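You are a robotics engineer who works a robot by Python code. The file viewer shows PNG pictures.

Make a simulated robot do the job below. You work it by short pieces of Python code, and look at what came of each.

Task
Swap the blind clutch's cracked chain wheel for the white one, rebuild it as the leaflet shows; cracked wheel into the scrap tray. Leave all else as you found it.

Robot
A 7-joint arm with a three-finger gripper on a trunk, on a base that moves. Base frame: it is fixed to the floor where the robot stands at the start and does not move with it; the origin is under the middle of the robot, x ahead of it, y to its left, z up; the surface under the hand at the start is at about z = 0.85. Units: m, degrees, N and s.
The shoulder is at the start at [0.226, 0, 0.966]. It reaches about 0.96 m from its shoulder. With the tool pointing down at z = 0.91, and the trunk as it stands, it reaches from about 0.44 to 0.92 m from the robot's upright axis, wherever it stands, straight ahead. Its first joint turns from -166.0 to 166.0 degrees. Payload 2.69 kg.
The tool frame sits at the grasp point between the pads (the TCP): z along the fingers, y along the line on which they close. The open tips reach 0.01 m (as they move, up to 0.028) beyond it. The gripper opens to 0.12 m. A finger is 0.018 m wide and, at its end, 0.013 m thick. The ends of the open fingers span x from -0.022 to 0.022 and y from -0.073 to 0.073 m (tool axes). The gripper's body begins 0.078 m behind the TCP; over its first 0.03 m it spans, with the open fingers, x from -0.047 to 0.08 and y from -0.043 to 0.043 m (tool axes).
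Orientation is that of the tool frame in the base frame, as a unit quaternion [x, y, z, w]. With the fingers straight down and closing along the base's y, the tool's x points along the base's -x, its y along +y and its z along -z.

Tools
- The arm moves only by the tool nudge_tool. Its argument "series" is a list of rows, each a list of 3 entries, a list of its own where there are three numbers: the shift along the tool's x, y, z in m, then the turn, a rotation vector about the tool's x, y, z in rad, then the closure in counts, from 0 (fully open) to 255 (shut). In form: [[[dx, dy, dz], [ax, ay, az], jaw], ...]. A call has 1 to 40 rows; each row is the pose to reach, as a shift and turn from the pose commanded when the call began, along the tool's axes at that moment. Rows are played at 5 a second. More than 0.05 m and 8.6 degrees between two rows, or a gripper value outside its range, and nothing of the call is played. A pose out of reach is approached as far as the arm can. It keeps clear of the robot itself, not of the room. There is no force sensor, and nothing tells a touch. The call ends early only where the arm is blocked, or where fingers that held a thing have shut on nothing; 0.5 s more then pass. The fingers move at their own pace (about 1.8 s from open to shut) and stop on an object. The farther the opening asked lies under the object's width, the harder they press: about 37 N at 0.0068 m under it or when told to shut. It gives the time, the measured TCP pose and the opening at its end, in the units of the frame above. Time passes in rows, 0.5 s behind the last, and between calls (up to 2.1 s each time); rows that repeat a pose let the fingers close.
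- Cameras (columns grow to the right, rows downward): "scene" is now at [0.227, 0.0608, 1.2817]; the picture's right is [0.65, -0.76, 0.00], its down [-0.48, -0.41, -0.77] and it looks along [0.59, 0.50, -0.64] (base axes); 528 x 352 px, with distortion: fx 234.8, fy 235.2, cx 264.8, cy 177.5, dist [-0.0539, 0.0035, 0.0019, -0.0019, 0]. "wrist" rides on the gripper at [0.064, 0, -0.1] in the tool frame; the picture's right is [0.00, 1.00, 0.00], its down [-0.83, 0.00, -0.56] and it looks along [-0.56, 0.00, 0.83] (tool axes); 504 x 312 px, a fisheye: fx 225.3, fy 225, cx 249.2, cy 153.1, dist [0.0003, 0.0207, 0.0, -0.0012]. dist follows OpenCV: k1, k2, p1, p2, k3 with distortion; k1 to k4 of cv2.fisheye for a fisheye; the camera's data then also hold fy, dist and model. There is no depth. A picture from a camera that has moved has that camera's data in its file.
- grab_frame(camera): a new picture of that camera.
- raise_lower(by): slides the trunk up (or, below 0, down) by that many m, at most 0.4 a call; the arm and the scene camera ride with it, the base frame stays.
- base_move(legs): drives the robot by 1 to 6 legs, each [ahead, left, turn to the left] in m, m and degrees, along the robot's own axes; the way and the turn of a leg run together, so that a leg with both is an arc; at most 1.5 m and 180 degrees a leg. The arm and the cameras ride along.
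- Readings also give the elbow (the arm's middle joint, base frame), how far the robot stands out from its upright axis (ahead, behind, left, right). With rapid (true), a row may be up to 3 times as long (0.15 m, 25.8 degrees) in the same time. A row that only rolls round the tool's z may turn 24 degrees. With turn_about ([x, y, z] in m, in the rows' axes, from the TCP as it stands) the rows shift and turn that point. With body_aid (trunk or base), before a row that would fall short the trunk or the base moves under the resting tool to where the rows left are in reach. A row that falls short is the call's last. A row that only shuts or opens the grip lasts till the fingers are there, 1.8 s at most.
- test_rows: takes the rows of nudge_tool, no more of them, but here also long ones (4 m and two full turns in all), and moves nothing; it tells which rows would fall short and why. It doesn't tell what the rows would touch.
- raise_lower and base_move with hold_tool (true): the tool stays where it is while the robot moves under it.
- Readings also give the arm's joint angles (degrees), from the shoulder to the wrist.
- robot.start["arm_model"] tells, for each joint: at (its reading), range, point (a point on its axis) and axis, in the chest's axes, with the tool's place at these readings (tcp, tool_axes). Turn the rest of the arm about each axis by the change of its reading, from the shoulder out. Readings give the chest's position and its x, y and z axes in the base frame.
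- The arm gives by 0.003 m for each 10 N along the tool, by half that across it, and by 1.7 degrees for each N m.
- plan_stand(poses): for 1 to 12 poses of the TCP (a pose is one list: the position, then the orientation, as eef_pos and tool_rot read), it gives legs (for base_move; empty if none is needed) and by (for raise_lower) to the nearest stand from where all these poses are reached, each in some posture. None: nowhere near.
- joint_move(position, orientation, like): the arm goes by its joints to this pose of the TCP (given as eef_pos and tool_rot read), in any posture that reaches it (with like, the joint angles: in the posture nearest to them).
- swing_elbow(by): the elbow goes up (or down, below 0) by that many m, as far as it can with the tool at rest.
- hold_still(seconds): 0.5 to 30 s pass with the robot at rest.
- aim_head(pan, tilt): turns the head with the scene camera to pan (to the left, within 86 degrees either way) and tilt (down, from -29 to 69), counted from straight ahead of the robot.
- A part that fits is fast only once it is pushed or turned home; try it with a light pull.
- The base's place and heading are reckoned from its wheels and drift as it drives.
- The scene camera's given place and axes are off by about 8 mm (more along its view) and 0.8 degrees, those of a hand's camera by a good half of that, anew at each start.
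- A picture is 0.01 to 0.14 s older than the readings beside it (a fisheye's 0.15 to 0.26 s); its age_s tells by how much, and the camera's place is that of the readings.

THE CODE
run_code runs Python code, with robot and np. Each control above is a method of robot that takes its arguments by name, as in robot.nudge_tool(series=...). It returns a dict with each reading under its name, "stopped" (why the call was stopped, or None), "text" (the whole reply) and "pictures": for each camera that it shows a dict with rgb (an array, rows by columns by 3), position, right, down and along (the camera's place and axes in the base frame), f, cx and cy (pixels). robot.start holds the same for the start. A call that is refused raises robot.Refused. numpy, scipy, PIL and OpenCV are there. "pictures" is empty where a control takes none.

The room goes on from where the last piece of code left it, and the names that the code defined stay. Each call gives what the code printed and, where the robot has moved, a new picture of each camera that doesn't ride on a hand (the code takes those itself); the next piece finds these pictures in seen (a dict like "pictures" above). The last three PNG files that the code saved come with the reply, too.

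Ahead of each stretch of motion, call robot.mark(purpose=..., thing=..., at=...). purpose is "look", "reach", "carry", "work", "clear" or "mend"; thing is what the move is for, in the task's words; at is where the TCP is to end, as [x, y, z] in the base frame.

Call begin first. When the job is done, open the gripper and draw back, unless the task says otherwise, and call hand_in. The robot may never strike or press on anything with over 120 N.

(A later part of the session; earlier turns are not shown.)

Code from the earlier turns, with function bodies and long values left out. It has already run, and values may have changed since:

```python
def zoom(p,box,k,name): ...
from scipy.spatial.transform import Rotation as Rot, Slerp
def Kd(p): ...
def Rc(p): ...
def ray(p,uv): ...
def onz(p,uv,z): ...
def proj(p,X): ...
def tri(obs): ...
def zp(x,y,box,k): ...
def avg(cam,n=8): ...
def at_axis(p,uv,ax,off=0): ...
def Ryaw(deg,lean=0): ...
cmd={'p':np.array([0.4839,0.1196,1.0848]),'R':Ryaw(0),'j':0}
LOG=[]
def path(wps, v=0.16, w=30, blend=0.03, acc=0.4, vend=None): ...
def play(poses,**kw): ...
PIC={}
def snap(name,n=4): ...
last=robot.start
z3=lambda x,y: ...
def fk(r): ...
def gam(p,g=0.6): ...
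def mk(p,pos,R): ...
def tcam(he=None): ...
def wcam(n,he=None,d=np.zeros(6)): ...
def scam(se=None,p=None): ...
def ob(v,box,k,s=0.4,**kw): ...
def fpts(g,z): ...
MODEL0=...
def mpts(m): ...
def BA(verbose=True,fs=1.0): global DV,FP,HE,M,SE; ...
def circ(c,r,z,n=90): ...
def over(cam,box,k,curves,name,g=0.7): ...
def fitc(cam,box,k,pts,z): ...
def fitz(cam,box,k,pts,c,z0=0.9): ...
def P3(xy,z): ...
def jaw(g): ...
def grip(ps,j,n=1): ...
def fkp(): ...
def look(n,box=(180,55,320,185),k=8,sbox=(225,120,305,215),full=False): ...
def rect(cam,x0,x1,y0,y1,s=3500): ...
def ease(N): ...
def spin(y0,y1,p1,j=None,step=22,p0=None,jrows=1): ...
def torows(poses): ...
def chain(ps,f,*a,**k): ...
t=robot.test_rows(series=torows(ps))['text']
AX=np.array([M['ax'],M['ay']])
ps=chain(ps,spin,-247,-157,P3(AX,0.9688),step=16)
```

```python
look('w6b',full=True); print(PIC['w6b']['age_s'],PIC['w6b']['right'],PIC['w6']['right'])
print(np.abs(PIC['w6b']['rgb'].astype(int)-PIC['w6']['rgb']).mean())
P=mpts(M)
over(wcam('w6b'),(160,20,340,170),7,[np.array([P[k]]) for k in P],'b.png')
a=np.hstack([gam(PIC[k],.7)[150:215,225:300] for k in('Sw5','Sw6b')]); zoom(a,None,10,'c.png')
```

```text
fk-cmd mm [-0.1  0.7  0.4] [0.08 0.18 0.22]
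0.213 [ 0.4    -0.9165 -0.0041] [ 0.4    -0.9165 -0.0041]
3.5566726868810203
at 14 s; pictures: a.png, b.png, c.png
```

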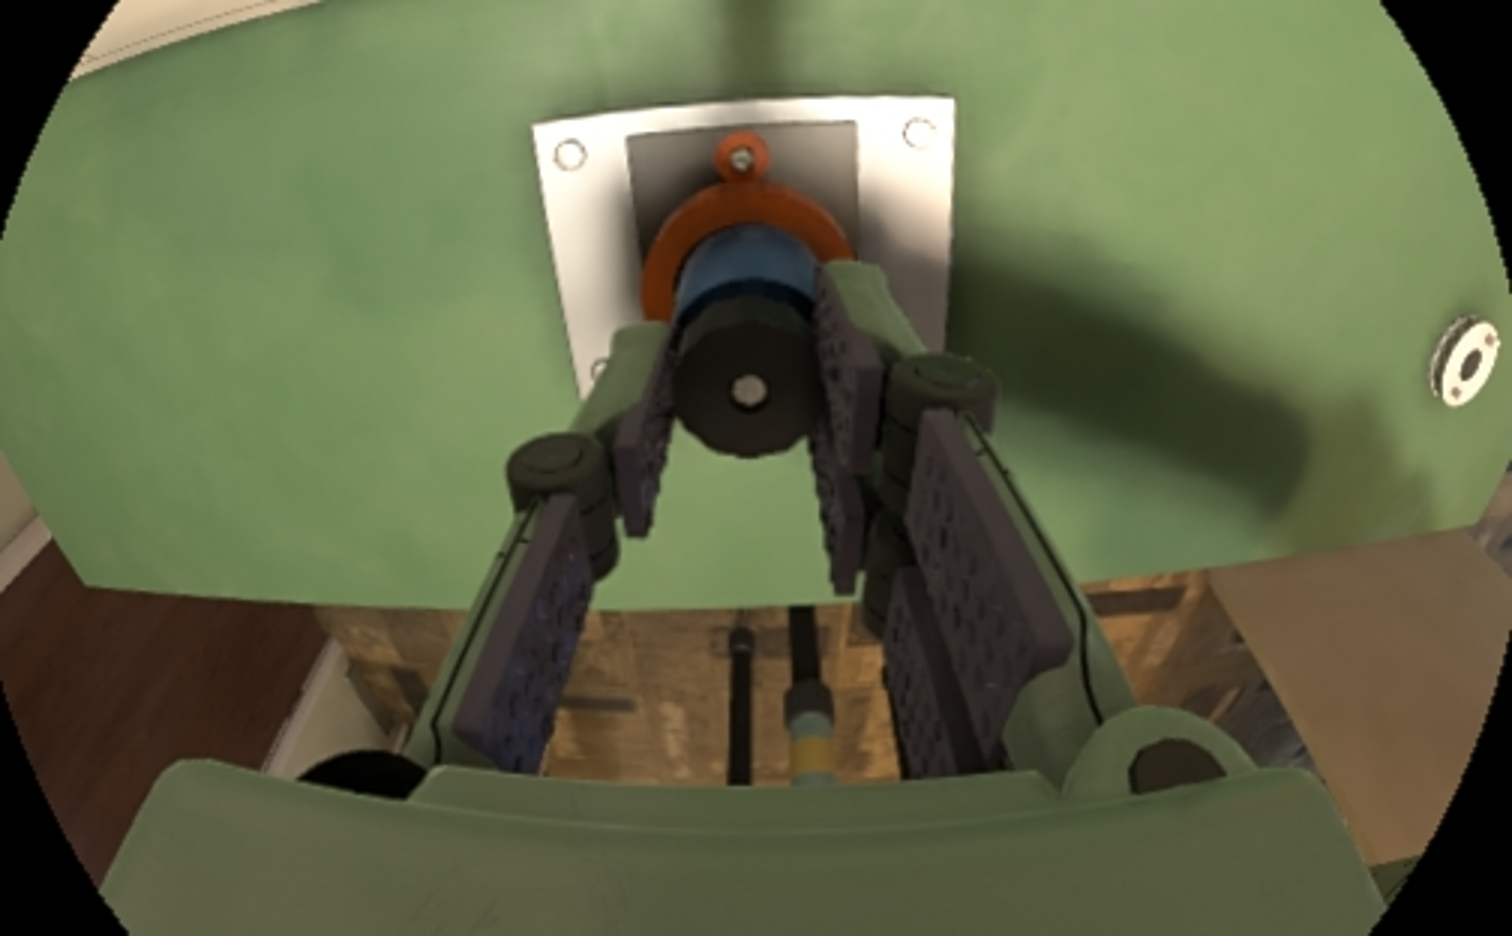

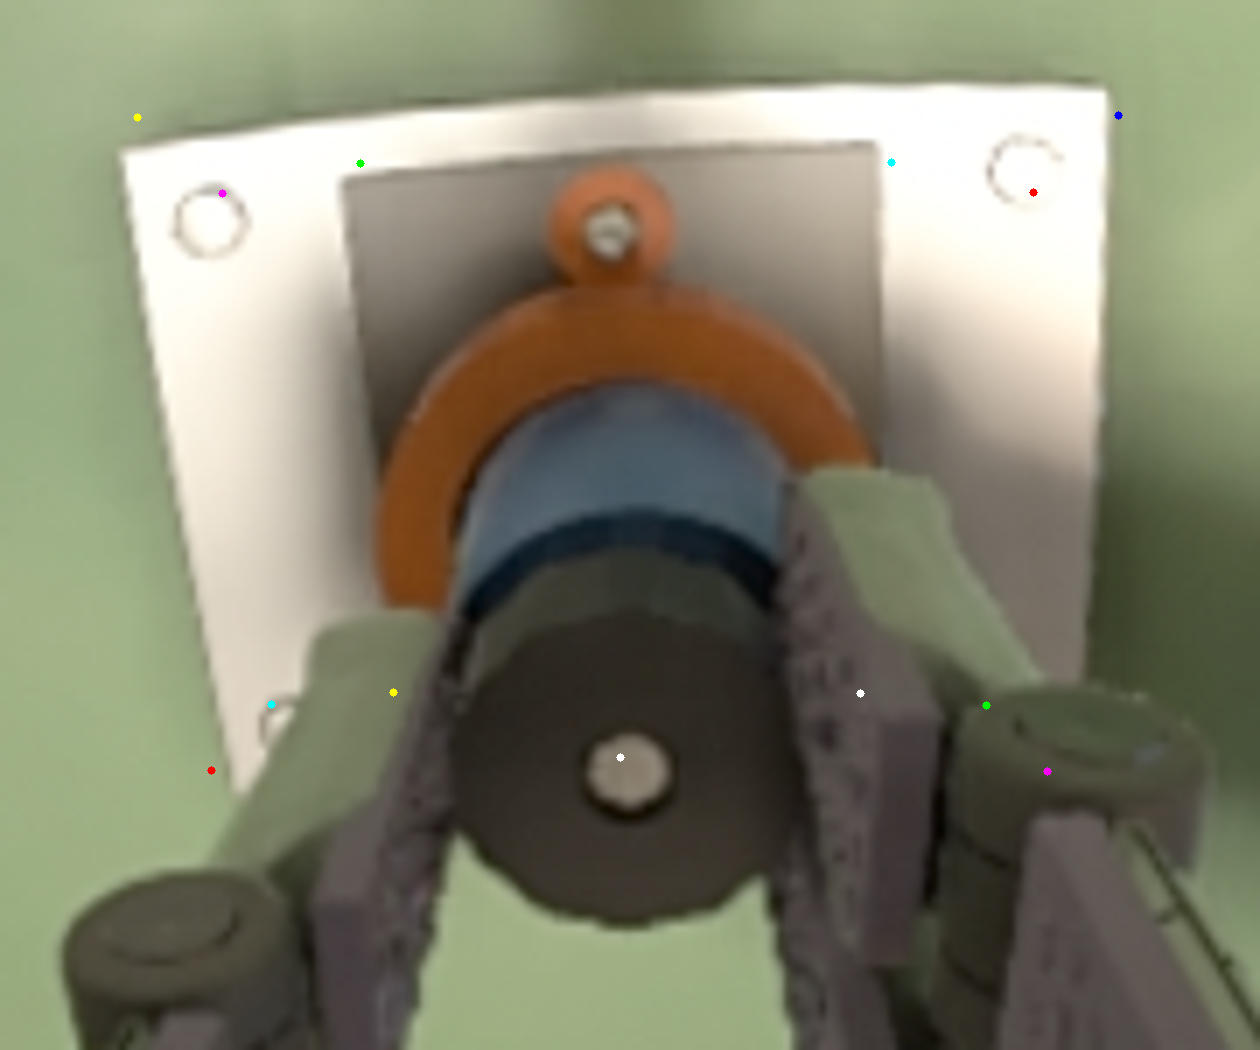

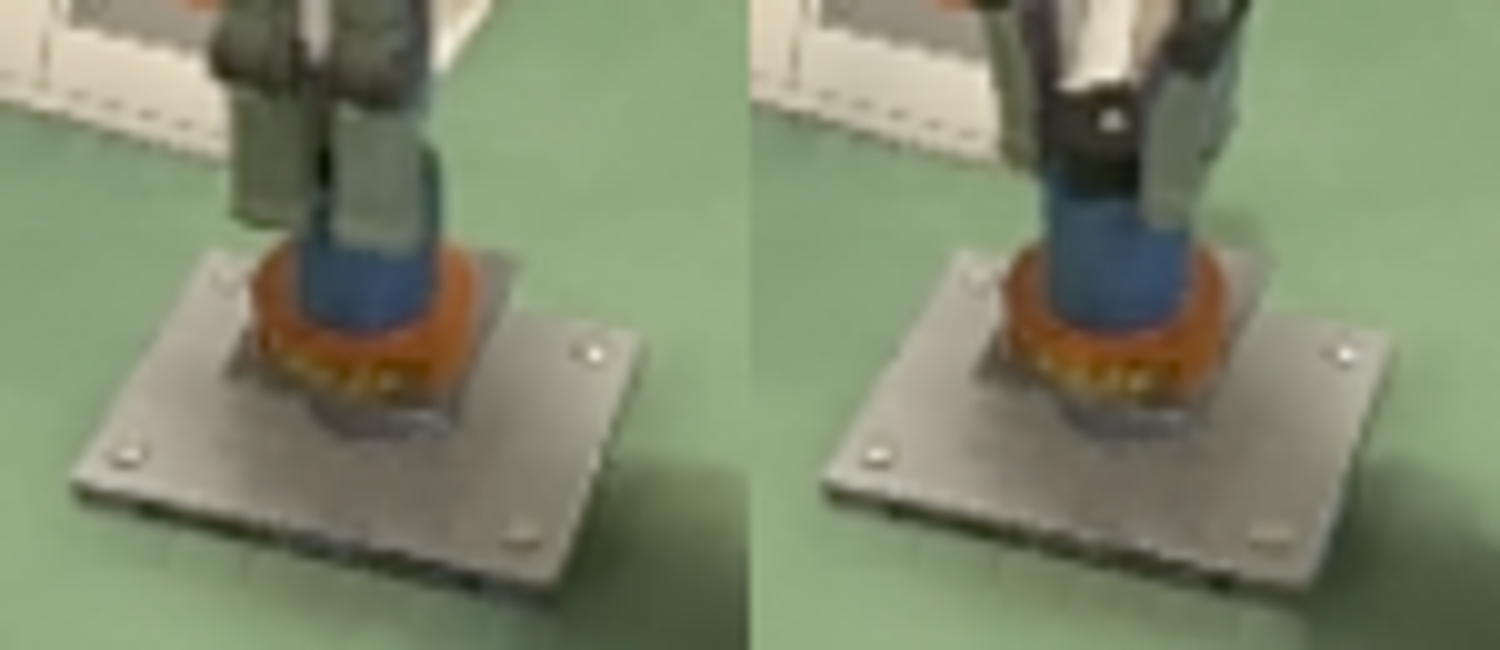

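```python
def rest(s=0.5):
    r=robot.hold_still(seconds=s); globals()['last']=r; LOG.append((dict(cmd),r))
    print('rest t',r['clock'],'err',np.round((np.array(r['eef_pos'])-cmd['p'])*1e3,1),'gap',r['finger_gap'],r['joint angles'])
rest(); look('w6c')
over(wcam('w6c'),(160,20,340,170),7,[np.array([P[k]]) for k in P],'b.png')
a=np.hstack([gam(PIC[k],.5)[85:160,215:285] for k in('w3','w5','w6c')]); zoom(a,None,8,'c.png')
```

```text
rest t 14.1 err [-1.1  0.2 -1.2] gap 0.0285 [0.3, 107.9, -72.8, 87.3, -71.9, 107.1, 69.3]
fk-cmd mm [-0.1  0.7  0.4] [0.08 0.18 0.22]
at 14 s; pictures: scene, b.png, c.png
```

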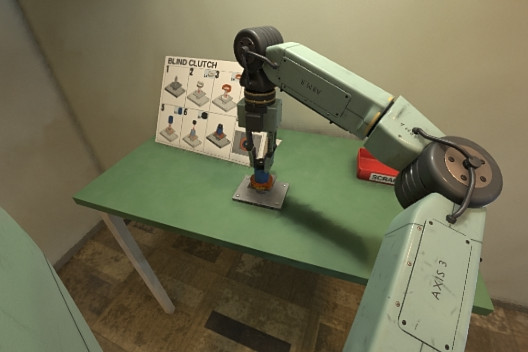

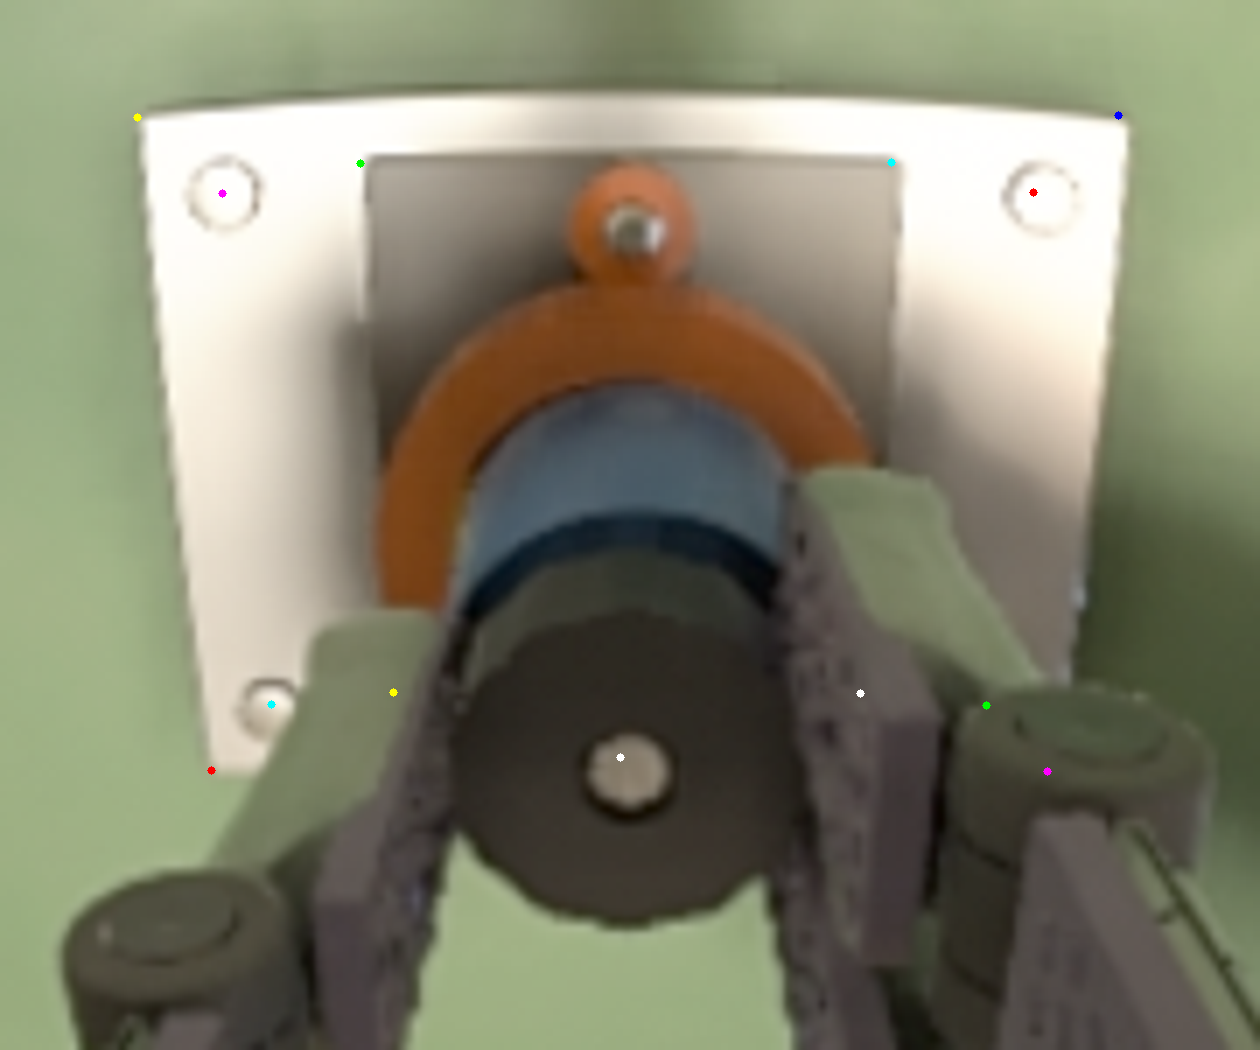

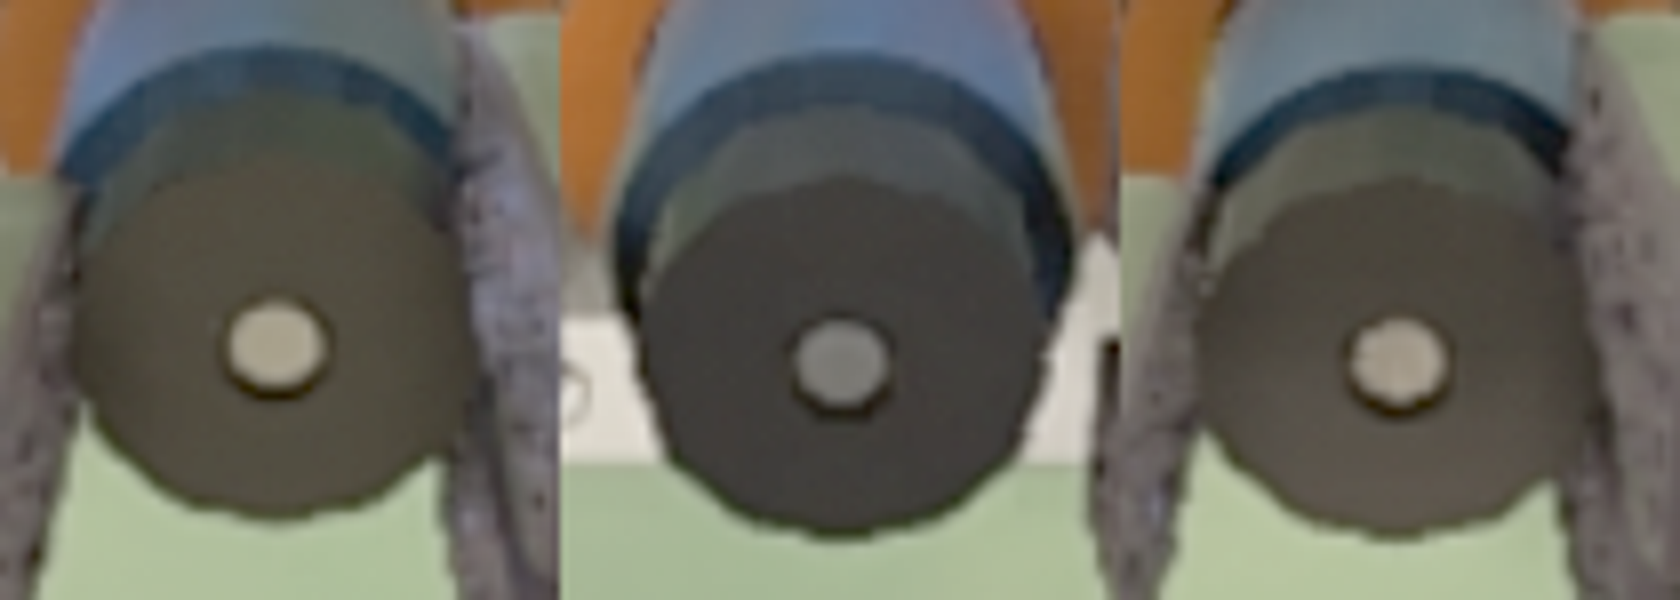

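```python
robot.mark(purpose='work',thing='black cap: unscrew it',at=list(P3(AX,0.9713)))
ps=spin(-157,68,P3(AX,0.9713),step=21)
t=robot.test_rows(series=torows(ps))['text']; print(t)
if t.startswith('every'):
    play(ps); rest(); look('w7',full=True)
    a=np.hstack([gam(PIC[k],.5)[85:160,215:285] for k in('w5','w6c','w7')]); zoom(a,None,8,'b.png')
```

```text
every row is in reach
rows 12 t 16.8 stopped None pos [0.5827, 0.3731, 0.9685] err mm [-2.1 -0.5 -2.8] rot [-0.32  0.06  0.24] gap 0.0285 q [0.2, 108.0, -72.7, 87.2, -72.0, 107.6, -155.7] chest [0.1272, 0.0002, 0.9667]
rest t 17.3 err [-2.1 -0.4 -2.8] gap 0.0285 [0.2, 108.1, -72.7, 87.2, -72.0, 107.6, -155.6]
fk-cmd mm [ 0.2 -0.6 -0.6] [-0.29 -0.1   0.13]
at 17 s; pictures: scene, a.png, c.png, b.png
```

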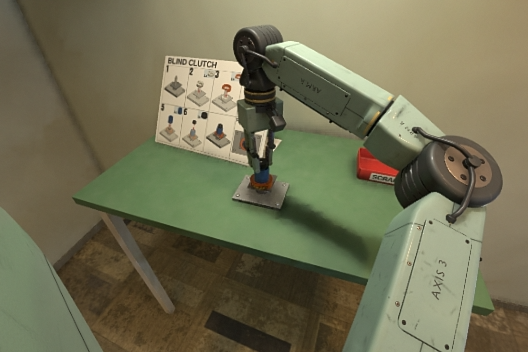

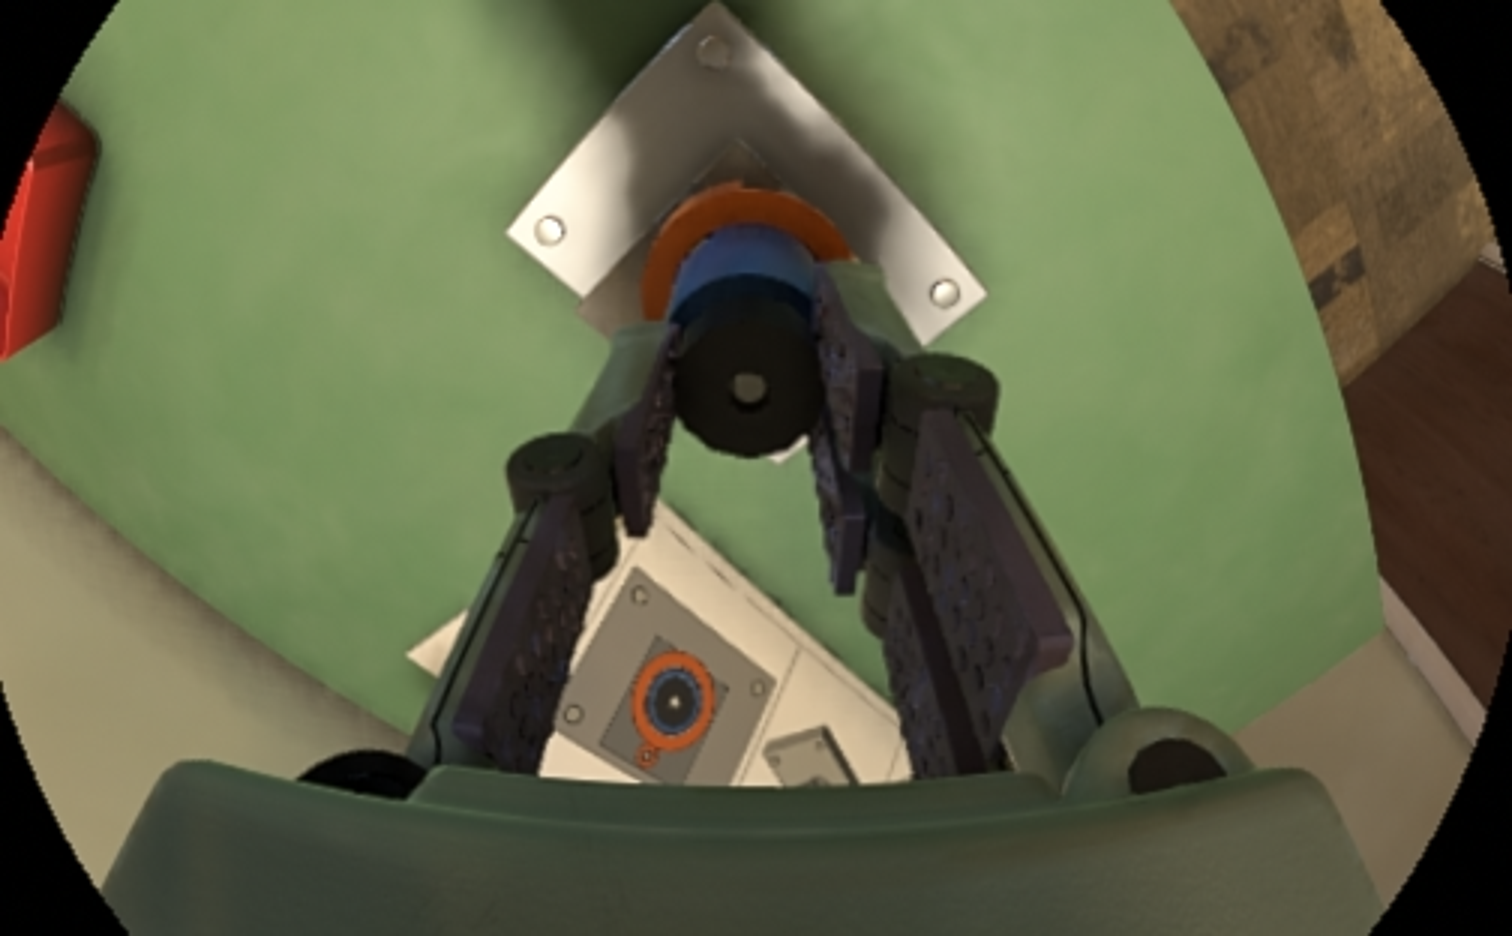

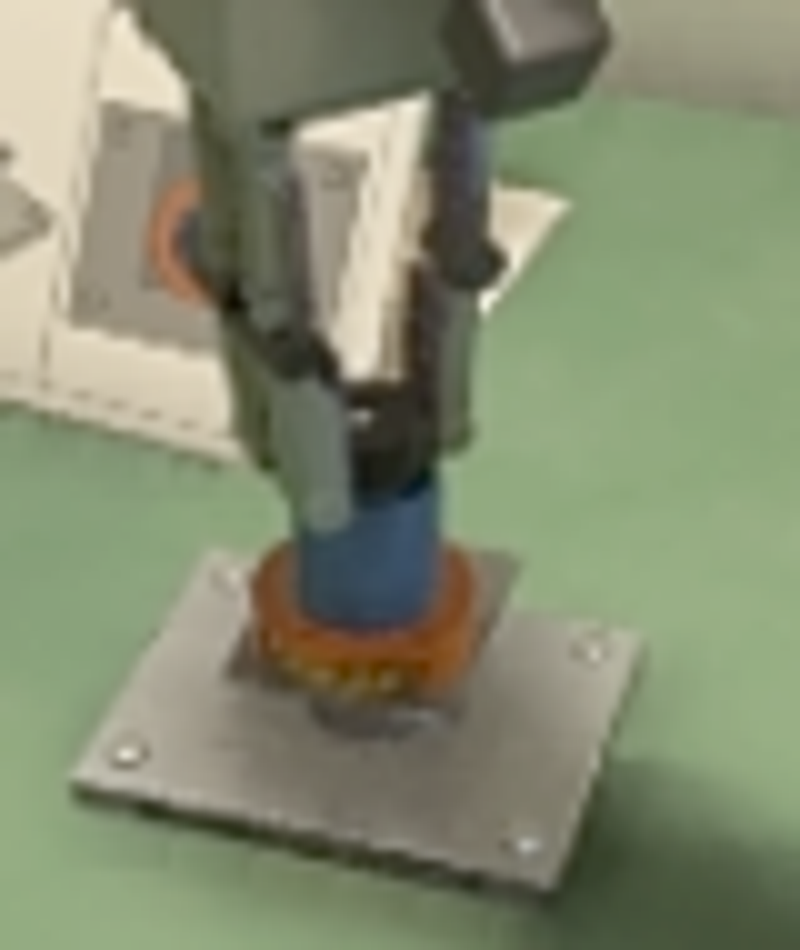

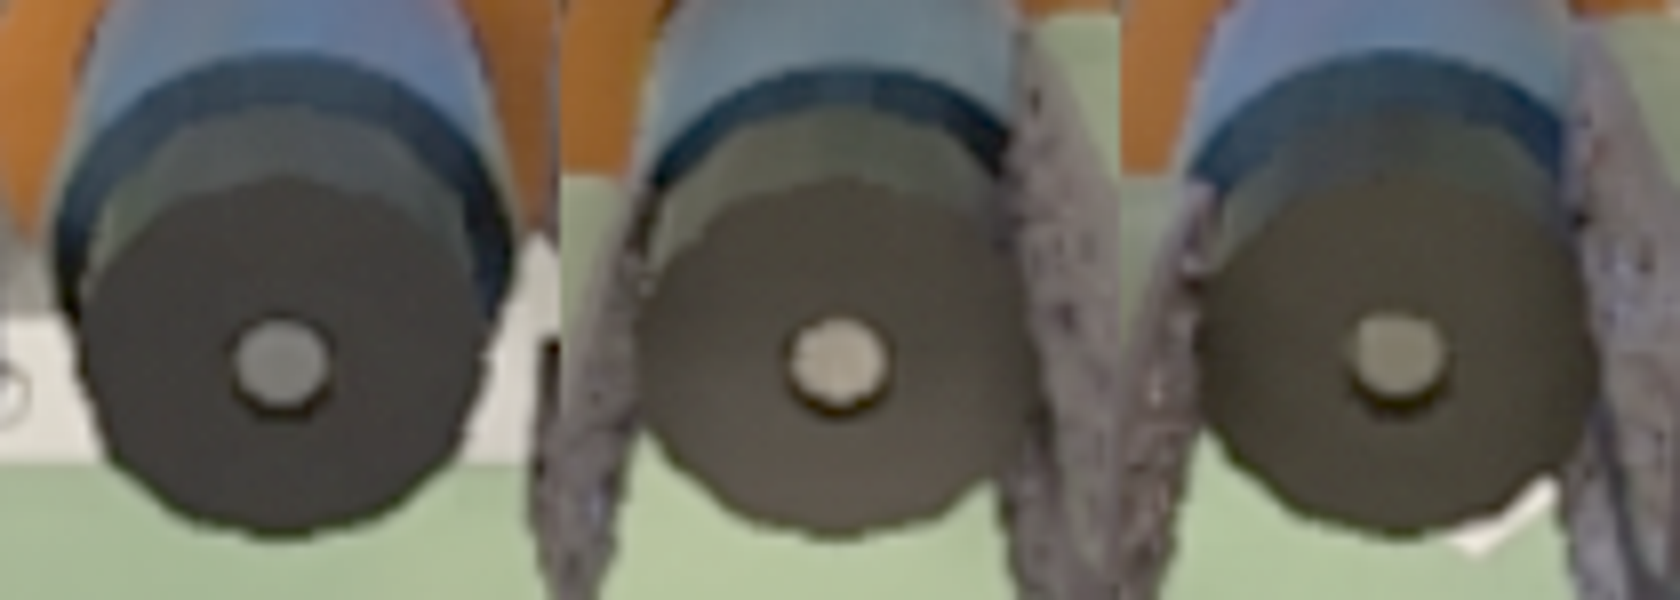

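```python
def stroke(yA,yB,zg,zend,jg=jaw(0.02),step=22.6):
    ps=[(cmd['p'],cmd['R'],jaw(0.040))]
    ps=chain(ps,spin,yB if cur[0] is None else cur[0],yA,P3(AX,zg),step=22.6)
    ps=grip(ps,jg)
    ps=chain(ps,spin,yA,yB,P3(AX,zend),step=step)
    t=robot.test_rows(series=torows(ps))['text']
    if not t.startswith('every'): print(t); return False
    play(ps); cur[0]=yB; fkp(); return True
cur=[68]
robot.mark(purpose='work',thing='black cap nut: unscrew it',at=list(P3(AX,0.9736)))
if stroke(-247,68,0.9696,0.9736):
    look('w8')
    a=np.hstack([gam(PIC[k],.5)[85:160,215:285] for k in('w6c','w7','w8')]); zoom(a,None,8,'b.png')
```

```text
rows 32 t 25.4 stopped None pos [0.5845, 0.3743, 0.9717] err mm [-0.3  0.7 -1.9] rot [-0.09 -0.06  0.24] gap 0.0285 q [-0.6, 105.8, -70.2, 87.2, -74.3, 109.8, -155.1] chest [0.1273, -0.0001, 0.967]
fk-cmd mm [-0.   0.  -1.4] [ 0.01 -0.09  0.42]
fk-cmd mm [-0.   0.  -1.4] [ 0.01 -0.09  0.42]
at 25 s; pictures: scene, c.png, b.png
```

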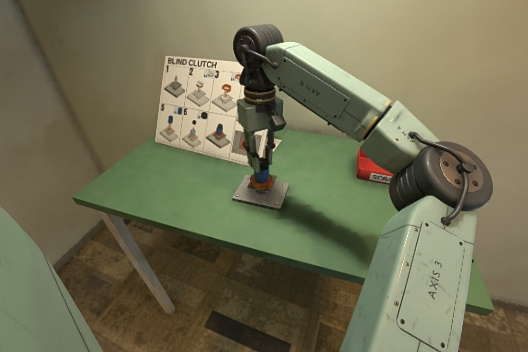

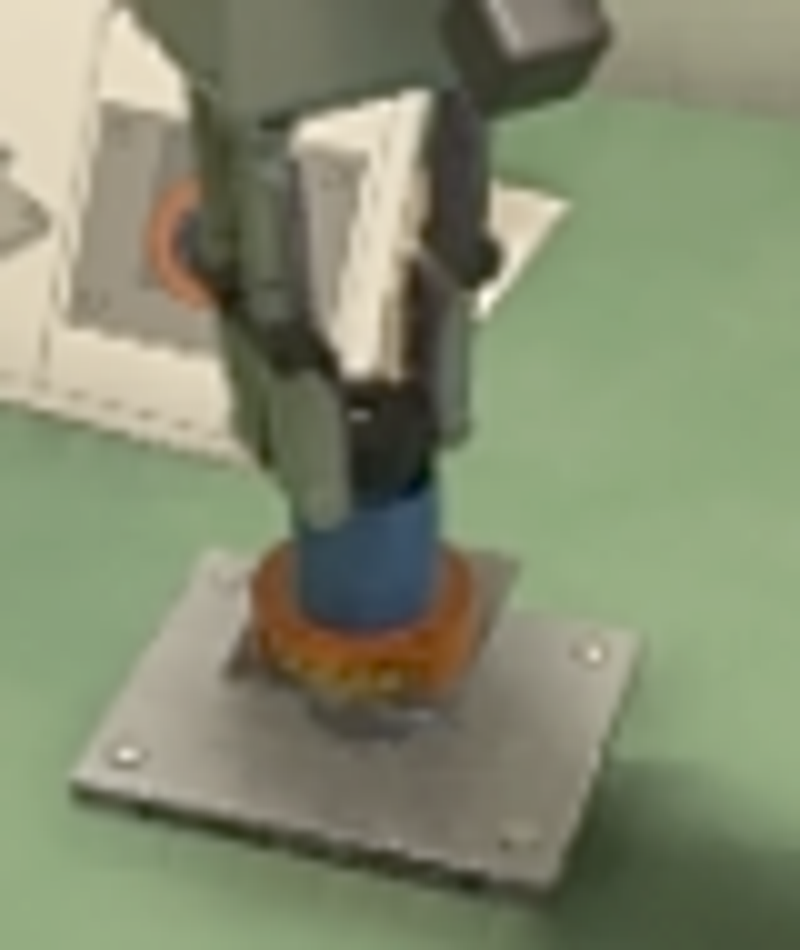

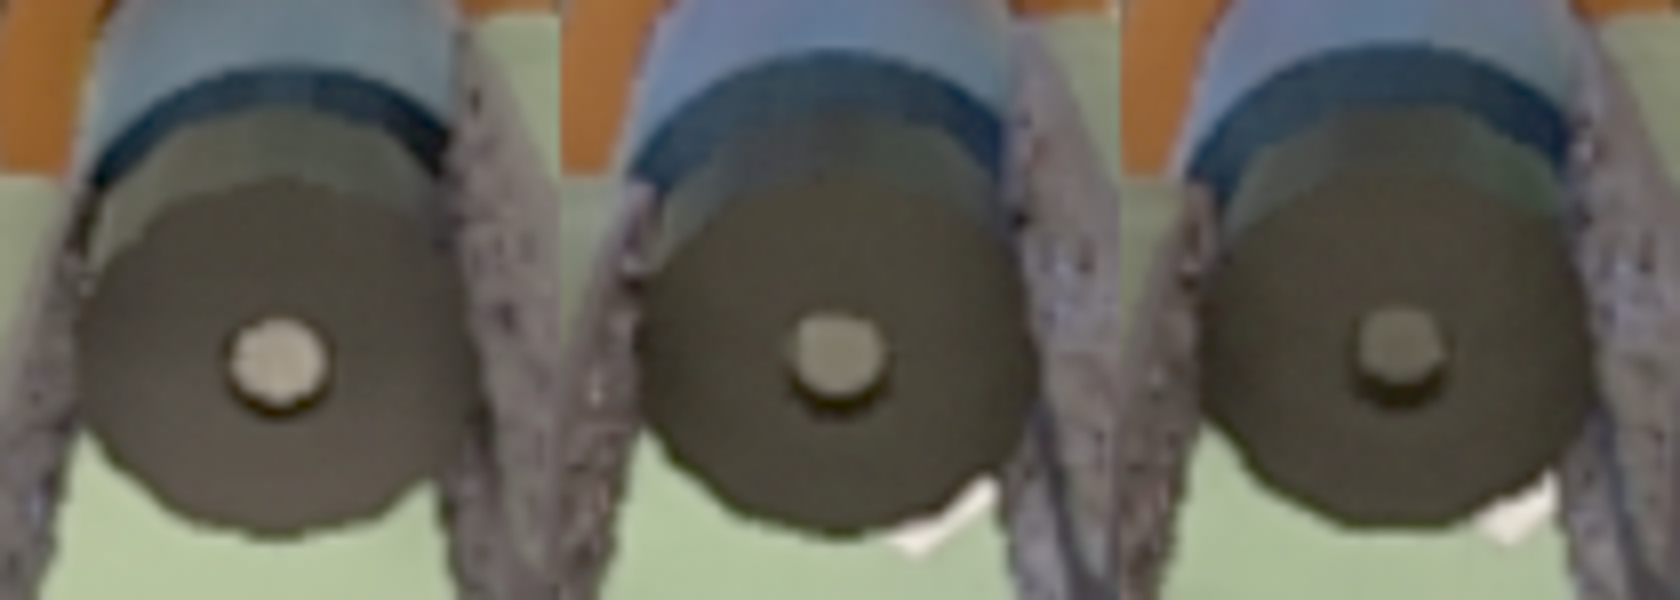

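```python
robot.mark(purpose='work',thing='black cap nut: unscrew it',at=list(P3(AX,0.9748)))
if stroke(-247,68,0.9707,0.9748):
    look('w9')
    a=np.hstack([gam(PIC[k],.5)[85:160,215:285] for k in('w7','w8','w9')]); zoom(a,None,8,'b.png')
```

```text
rows 32 t 33.4 stopped None pos [0.585, 0.373, 0.9719] err mm [ 0.2 -0.6 -2.9] rot [-0.16  0.03  0.14] gap 0.0285 q [0.1, 108.0, -72.3, 87.0, -72.1, 107.9, -155.6] chest [0.1272, 0.0, 0.9668]
fk-cmd mm [ 0.2 -0.4 -1.8] [-0.15 -0.05  0.14]
fk-cmd mm [ 0.2 -0.4 -1.8] [-0.15 -0.05  0.14]
at 33 s; pictures: scene, c.png, b.png
```

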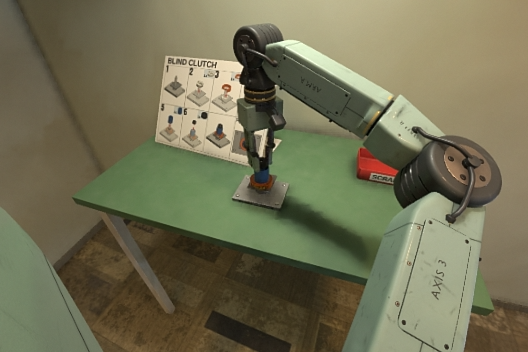

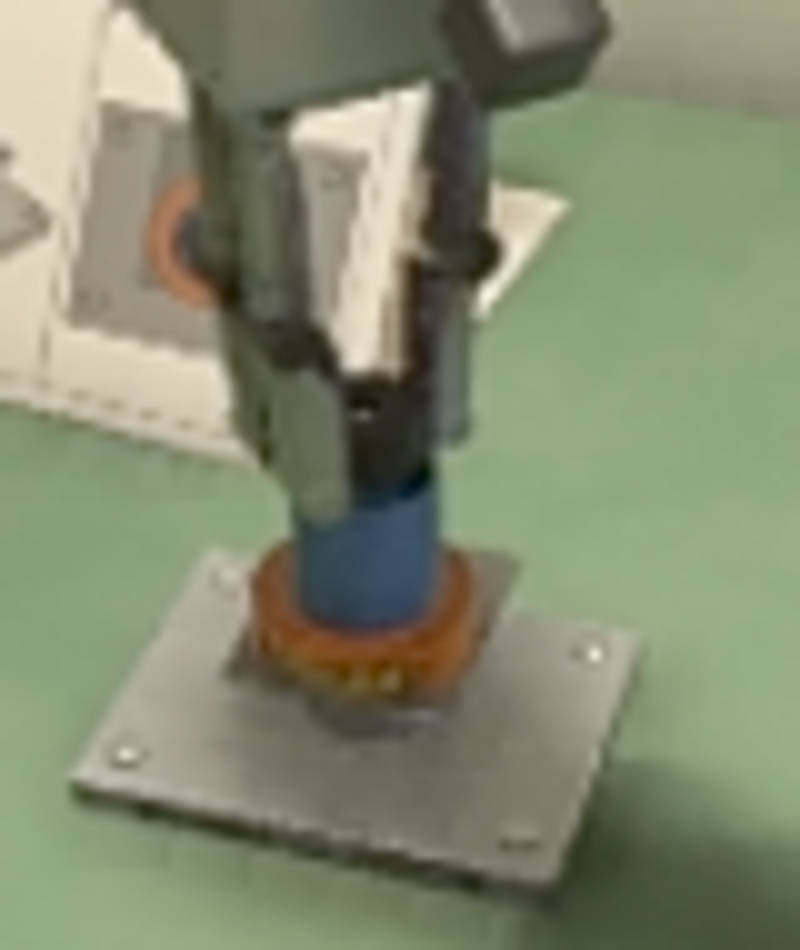

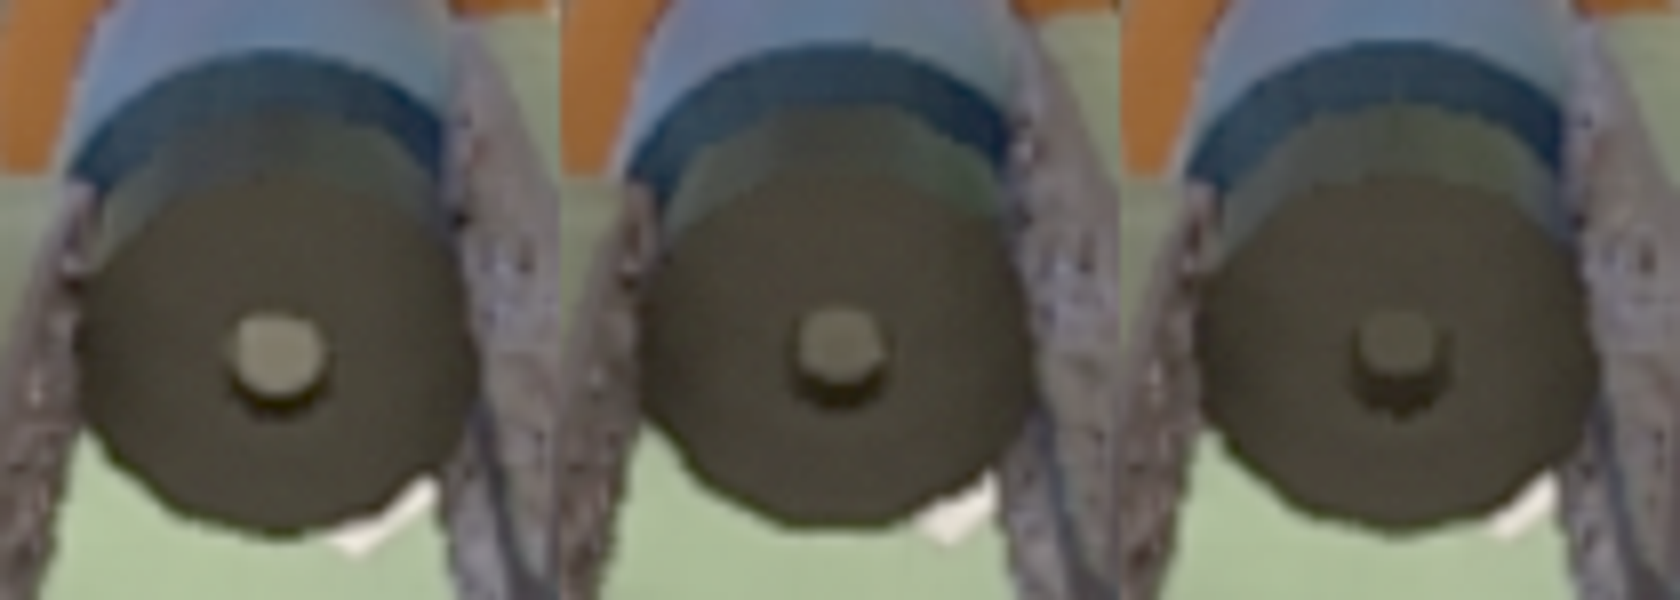

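```python
nstroke=3
for i in range(2):
    zg=0.9679+0.00131*nstroke
    robot.mark(purpose='work',thing='black cap nut: unscrew it',at=list(P3(AX,zg+0.004)))
    if not stroke(-247,68,zg,zg+0.004) or last['stopped']: break
    nstroke+=1
    if (fk(last)[0]-cmd['p'])[2]>-0.0002: print('free'); break
look('w10'); print(nstroke)
a=np.hstack([gam(PIC[k],.5)[85:160,215:285] for k in('w8','w9','w10')]); zoom(a,None,8,'b.png')
```

```text
rows 32 t 42.1 stopped None pos [0.5837, 0.3732, 0.9727] err mm [-1.1 -0.4 -3.1] rot [-0.25 -0.03  0.4 ] gap 0.0285 q [-0.4, 106.7, -70.9, 86.9, -73.5, 109.3, -155.3] chest [0.1274, 0.0003, 0.967]
fk-cmd mm [ 0.8 -0.  -1.9] [-0.12 -0.11  0.22]
rows 32 t 50.2 stopped None pos [0.5844, 0.373, 0.9787] err mm [-0.4 -0.6  1.6] rot [0.03 0.16 0.14] gap 0.0285 q [-0.2, 107.7, -71.4, 86.4, -72.4, 108.7, -155.6] chest [0.127, -0.0001, 0.9671]
fk-cmd mm [ 0.4 -0.1  0.8] [0.1  0.11 0.08]
free
fk-cmd mm [ 0.4 -0.1  0.8] [0.1  0.11 0.08]
5
at 50 s; pictures: scene, c.png, b.png
```

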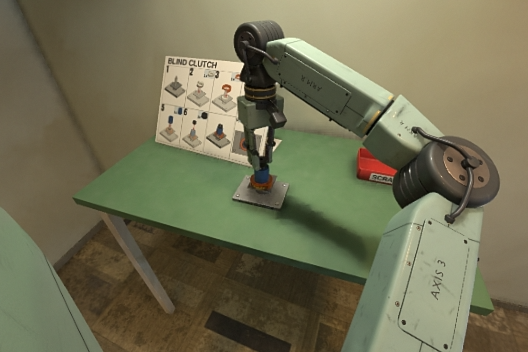

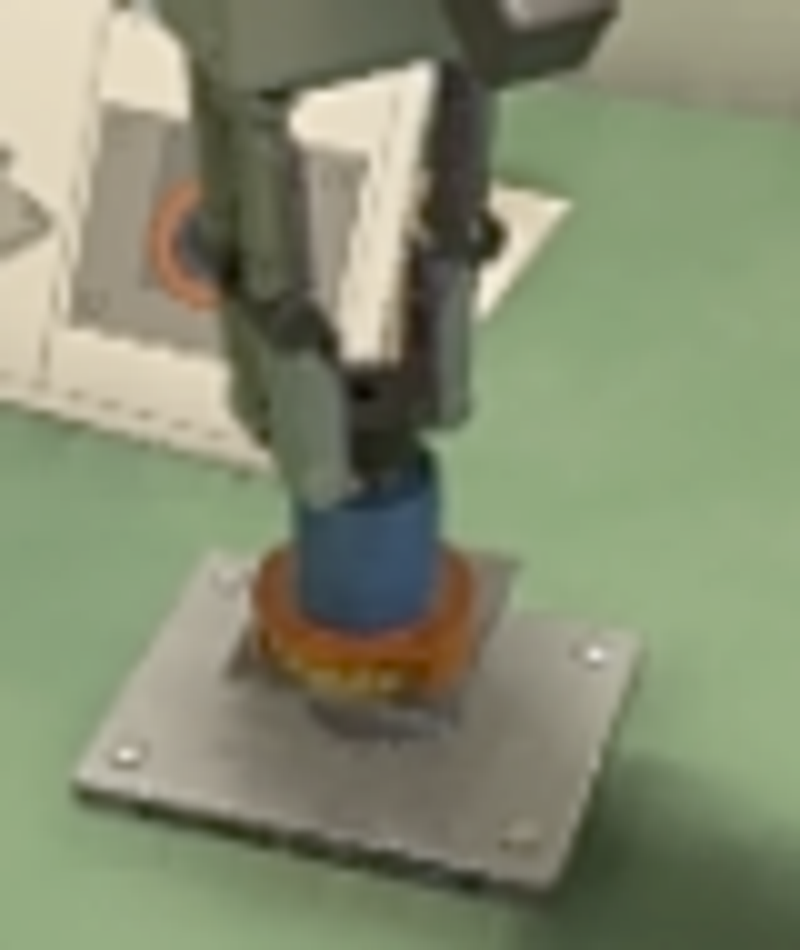

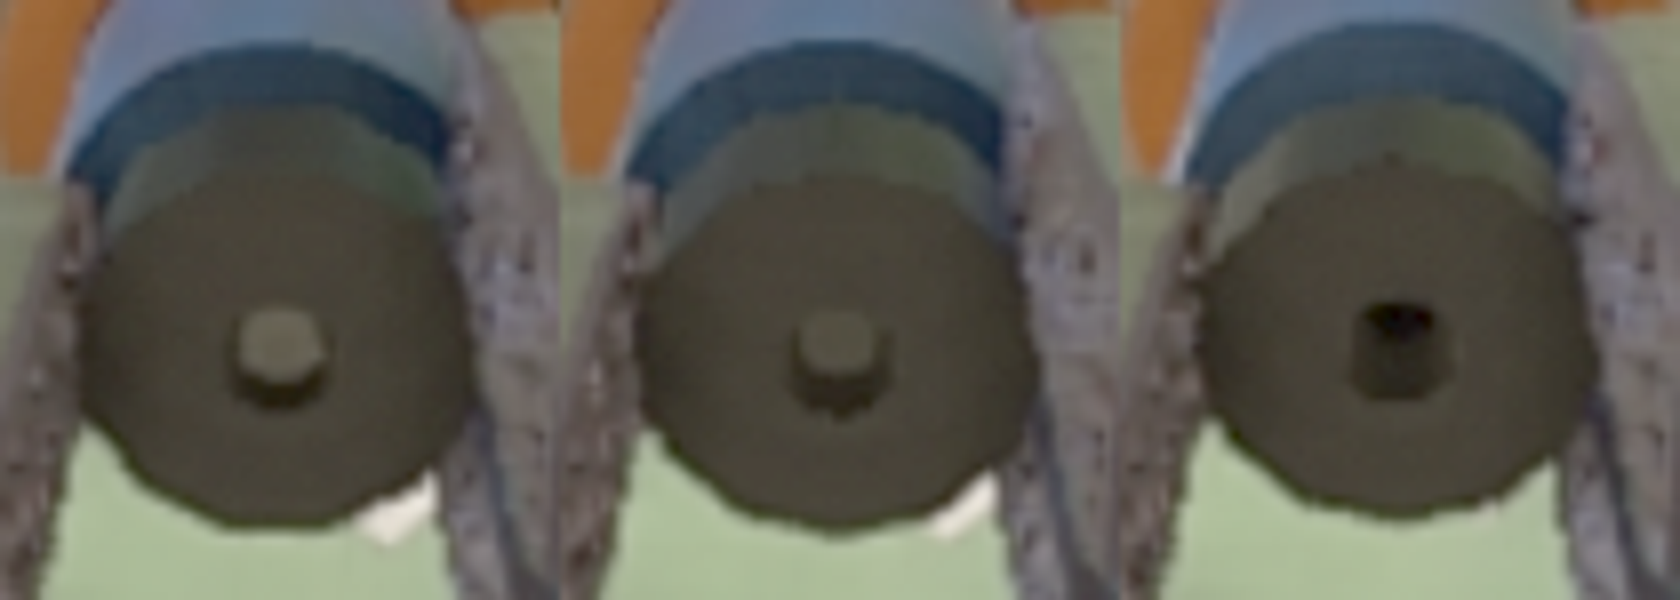

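```python
ob('w6c',(160,20),7,cap=(629,771),c4=(138,118),c3=(1128,122),s4=(226,194),s3=(1042,198),b4=(367,156),b3=(901,158),c1=(211,771))
ob('w7',(0,0),3,0.5,c3=(505,233),c1=(987,295),s3=(550,230),s1=(944,293),s2=(713,51))
# last steps of the earlier moves
def laststep(p0,R0,wps,**k):
    sv=dict(cmd); cmd['p'],cmd['R']=np.array(p0),R0; ps=path(wps,**k); cmd.update(sv); return ps[-1][0]-ps[-2][0],(ps[-1][1]*ps[-2][1].inv()).as_rotvec()
LS={'w1':laststep([0.4839,0.1196,1.0848],Ryaw(0),[((0.53,0.35,1.04),Ryaw(23),110)],v=0.2),
    'w2':laststep([0.53,0.35,1.04],Ryaw(23),[((0.5875,0.3751,1.01),None,145),((0.5875,0.3751,0.988),None,150)],v=0.14),
    'w5':laststep([0.5,0.35,0.979],Ryaw(23),[((0.5,0.35,0.9665),None,150)],v=0.05)}
print(LS)
base={k:(PIC[k]['cp'].copy(),PIC[k]['cR']) for k in LS}
PIC['w6c']['cp']=PIC['w6c']['cp']+[0,0.0005,-0.0007]; PIC['w7']['cp']=PIC['w7']['cp']+[0,0,-0.002]
for lam in (0,0.15,0.3,0.45):
    for k in LS: PIC[k]['cp']=base[k][0]-lam*LS[k][0]; PIC[k]['cR']=Rot.from_rotvec(-lam*LS[k][1])*base[k][1]
    print('LAM',lam); BA(False)
zoom(gam(PIC['w6c']),(455,90,504,160),12,'a.png'); zoom(gam(PIC['w3']),(0,50,50,110),12,'b.png')
```

```text
{'w1': (array([ 0.0015,  0.0073, -0.0014]), array([0.    , 0.    , 0.0127])), 'w2': (array([ 0.    ,  0.    , -0.0083]), array([0., 0., 0.])), 'w5': (array([ 0.    ,  0.    , -0.0062]), array([0., 0., 0.]))}
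LAM 0
cost 32.713263677421025 n 263 89
HE [-3.5285  1.5773  0.4773] [0.3465 0.3562 0.2923] sd [0.4688 0.2778 1.0711] [0.0718 0.1377 0.1309]
SE [ 6.2867  2.836  -0.3079] [ 0.3581 -0.0978 -0.565 ]
{'ax': (0.5847, 0.0002), 'ay': (0.3735, 0.0002), 'yaw': (0.3971, 0.0026), 'zp': (0.8581, 0.0014), 'hx': (0.0492, 0.0002), 'hy': (0.0643, 0.0003), 'sx': (0.0379, 0.0002), 'sy': (0.0532, 0.0003), 'zs': (0.859, 0.0014), 'zcap': (0.9511, 0.0011), 'zb': (0.8817, 0.0014), 'bx0': (-0.0251, 0.0003), 'bx1': (0.0439, 0.0003), 'by': (0.0305, 0.0002)} yaw 22.75058772045493
{'tr1': array([0.8722, 0.0649, 0.8818]), 'tr2': array([0.9867, 0.1068, 0.8778]), 'wh': array([0.6919, 0.016 , 0.8557])}
fingers [[0.1202 0.01  ]
 [0.0698 0.0252]
 [0.0512 0.0274]]
LAM 0.15
cost 31.92225088797391 n 263 89
HE [-3.309   1.4536  0.4353] [0.3166 0.2802 0.2175] sd [0.4673 0.2791 1.0722] [0.0722 0.1366 0.1309]
SE [ 6.6503  2.8079 -0.3909] [ 0.3561 -0.1203 -0.5234]
{'ax': (0.5847, 0.0002), 'ay': (0.3735, 0.0002), 'yaw': (0.3979, 0.0026), 'zp': (0.8586, 0.0014), 'hx': (0.0492, 0.0002), 'hy': (0.0643, 0.0003), 'sx': (0.0379, 0.0002), 'sy': (0.0531, 0.0003), 'zs': (0.8595, 0.0014), 'zcap': (0.9514, 0.0011), 'zb': (0.8822, 0.0014), 'bx0': (-0.0252, 0.0003), 'bx1': (0.0439, 0.0003), 'by': (0.0305, 0.0002)} yaw 22.798857485359886
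{'tr1': array([0.8718, 0.0654, 0.8827]), 'tr2': array([0.9862, 0.1072, 0.8789]), 'wh': array([0.6919, 0.0163, 0.8564])}
fingers [[0.1203 0.01  ]
 [0.0698 0.0251]
 [0.0512 0.0274]]
LAM 0.3
cost 38.55069480393968 n 263 89
HE [-3.1233  1.3688  0.399 ] [0.296  0.2194 0.1715] sd [0.4702 0.2834 1.0738] [0.0733 0.1373 0.1335]
SE [ 6.917  2.802 -0.394] [ 0.353  -0.1381 -0.4899]
{'ax': (0.5847, 0.0002), 'ay': (0.3735, 0.0002), 'yaw': (0.3983, 0.0026), 'zp': (0.8589, 0.0014), 'hx': (0.0493, 0.0002), 'hy': (0.0643, 0.0003), 'sx': (0.038, 0.0002), 'sy': (0.0531, 0.0003), 'zs': (0.8598, 0.0014), 'zcap': (0.9517, 0.0011), 'zb': (0.8827, 0.0014), 'bx0': (-0.0253, 0.0003), 'bx1': (0.044, 0.0003), 'by': (0.0305, 0.0002)} yaw 22.82249832629477
{'tr1': array([0.8713, 0.0657, 0.8837]), 'tr2': array([0.9855, 0.1075, 0.8801]), 'wh': array([0.6916, 0.0167, 0.8572])}
fingers [[0.1204 0.01  ]
 [0.0699 0.0252]
 [0.0513 0.0274]]
LAM 0.45
cost 50.177192334161255 n 263 89
HE [-2.9867  1.3309  0.3679] [0.2869 0.178  0.1558] sd [0.4741 0.2856 1.0752] [0.0739 0.1383 0.1344]
SE [ 7.0702  2.8124 -0.3222] [ 0.3488 -0.1501 -0.4664]
{'ax': (0.5847, 0.0002), 'ay': (0.3735, 0.0002), 'yaw': (0.3983, 0.0026), 'zp': (0.8592, 0.0014), 'hx': (0.0493, 0.0002), 'hy': (0.0643, 0.0003), 'sx': (0.038, 0.0002), 'sy': (0.0531, 0.0003), 'zs': (0.8601, 0.0014), 'zcap': (0.9519, 0.0011), 'zb': (0.8831, 0.0014), 'bx0': (-0.0253, 0.0003), 'bx1': (0.044, 0.0003), 'by': (0.0305, 0.0002)} yaw 22.821867152421618
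{'tr1': array([0.8707, 0.0659, 0.8847]), 'tr2': array([0.9848, 0.1076, 0.8811]), 'wh': array([0.6913, 0.0169, 0.858 ])}
fingers [[0.1205 0.01  ]
 [0.0699 0.0252]
 [0.0513 0.0274]]
at 50 s; pictures: a.png, b.png
```

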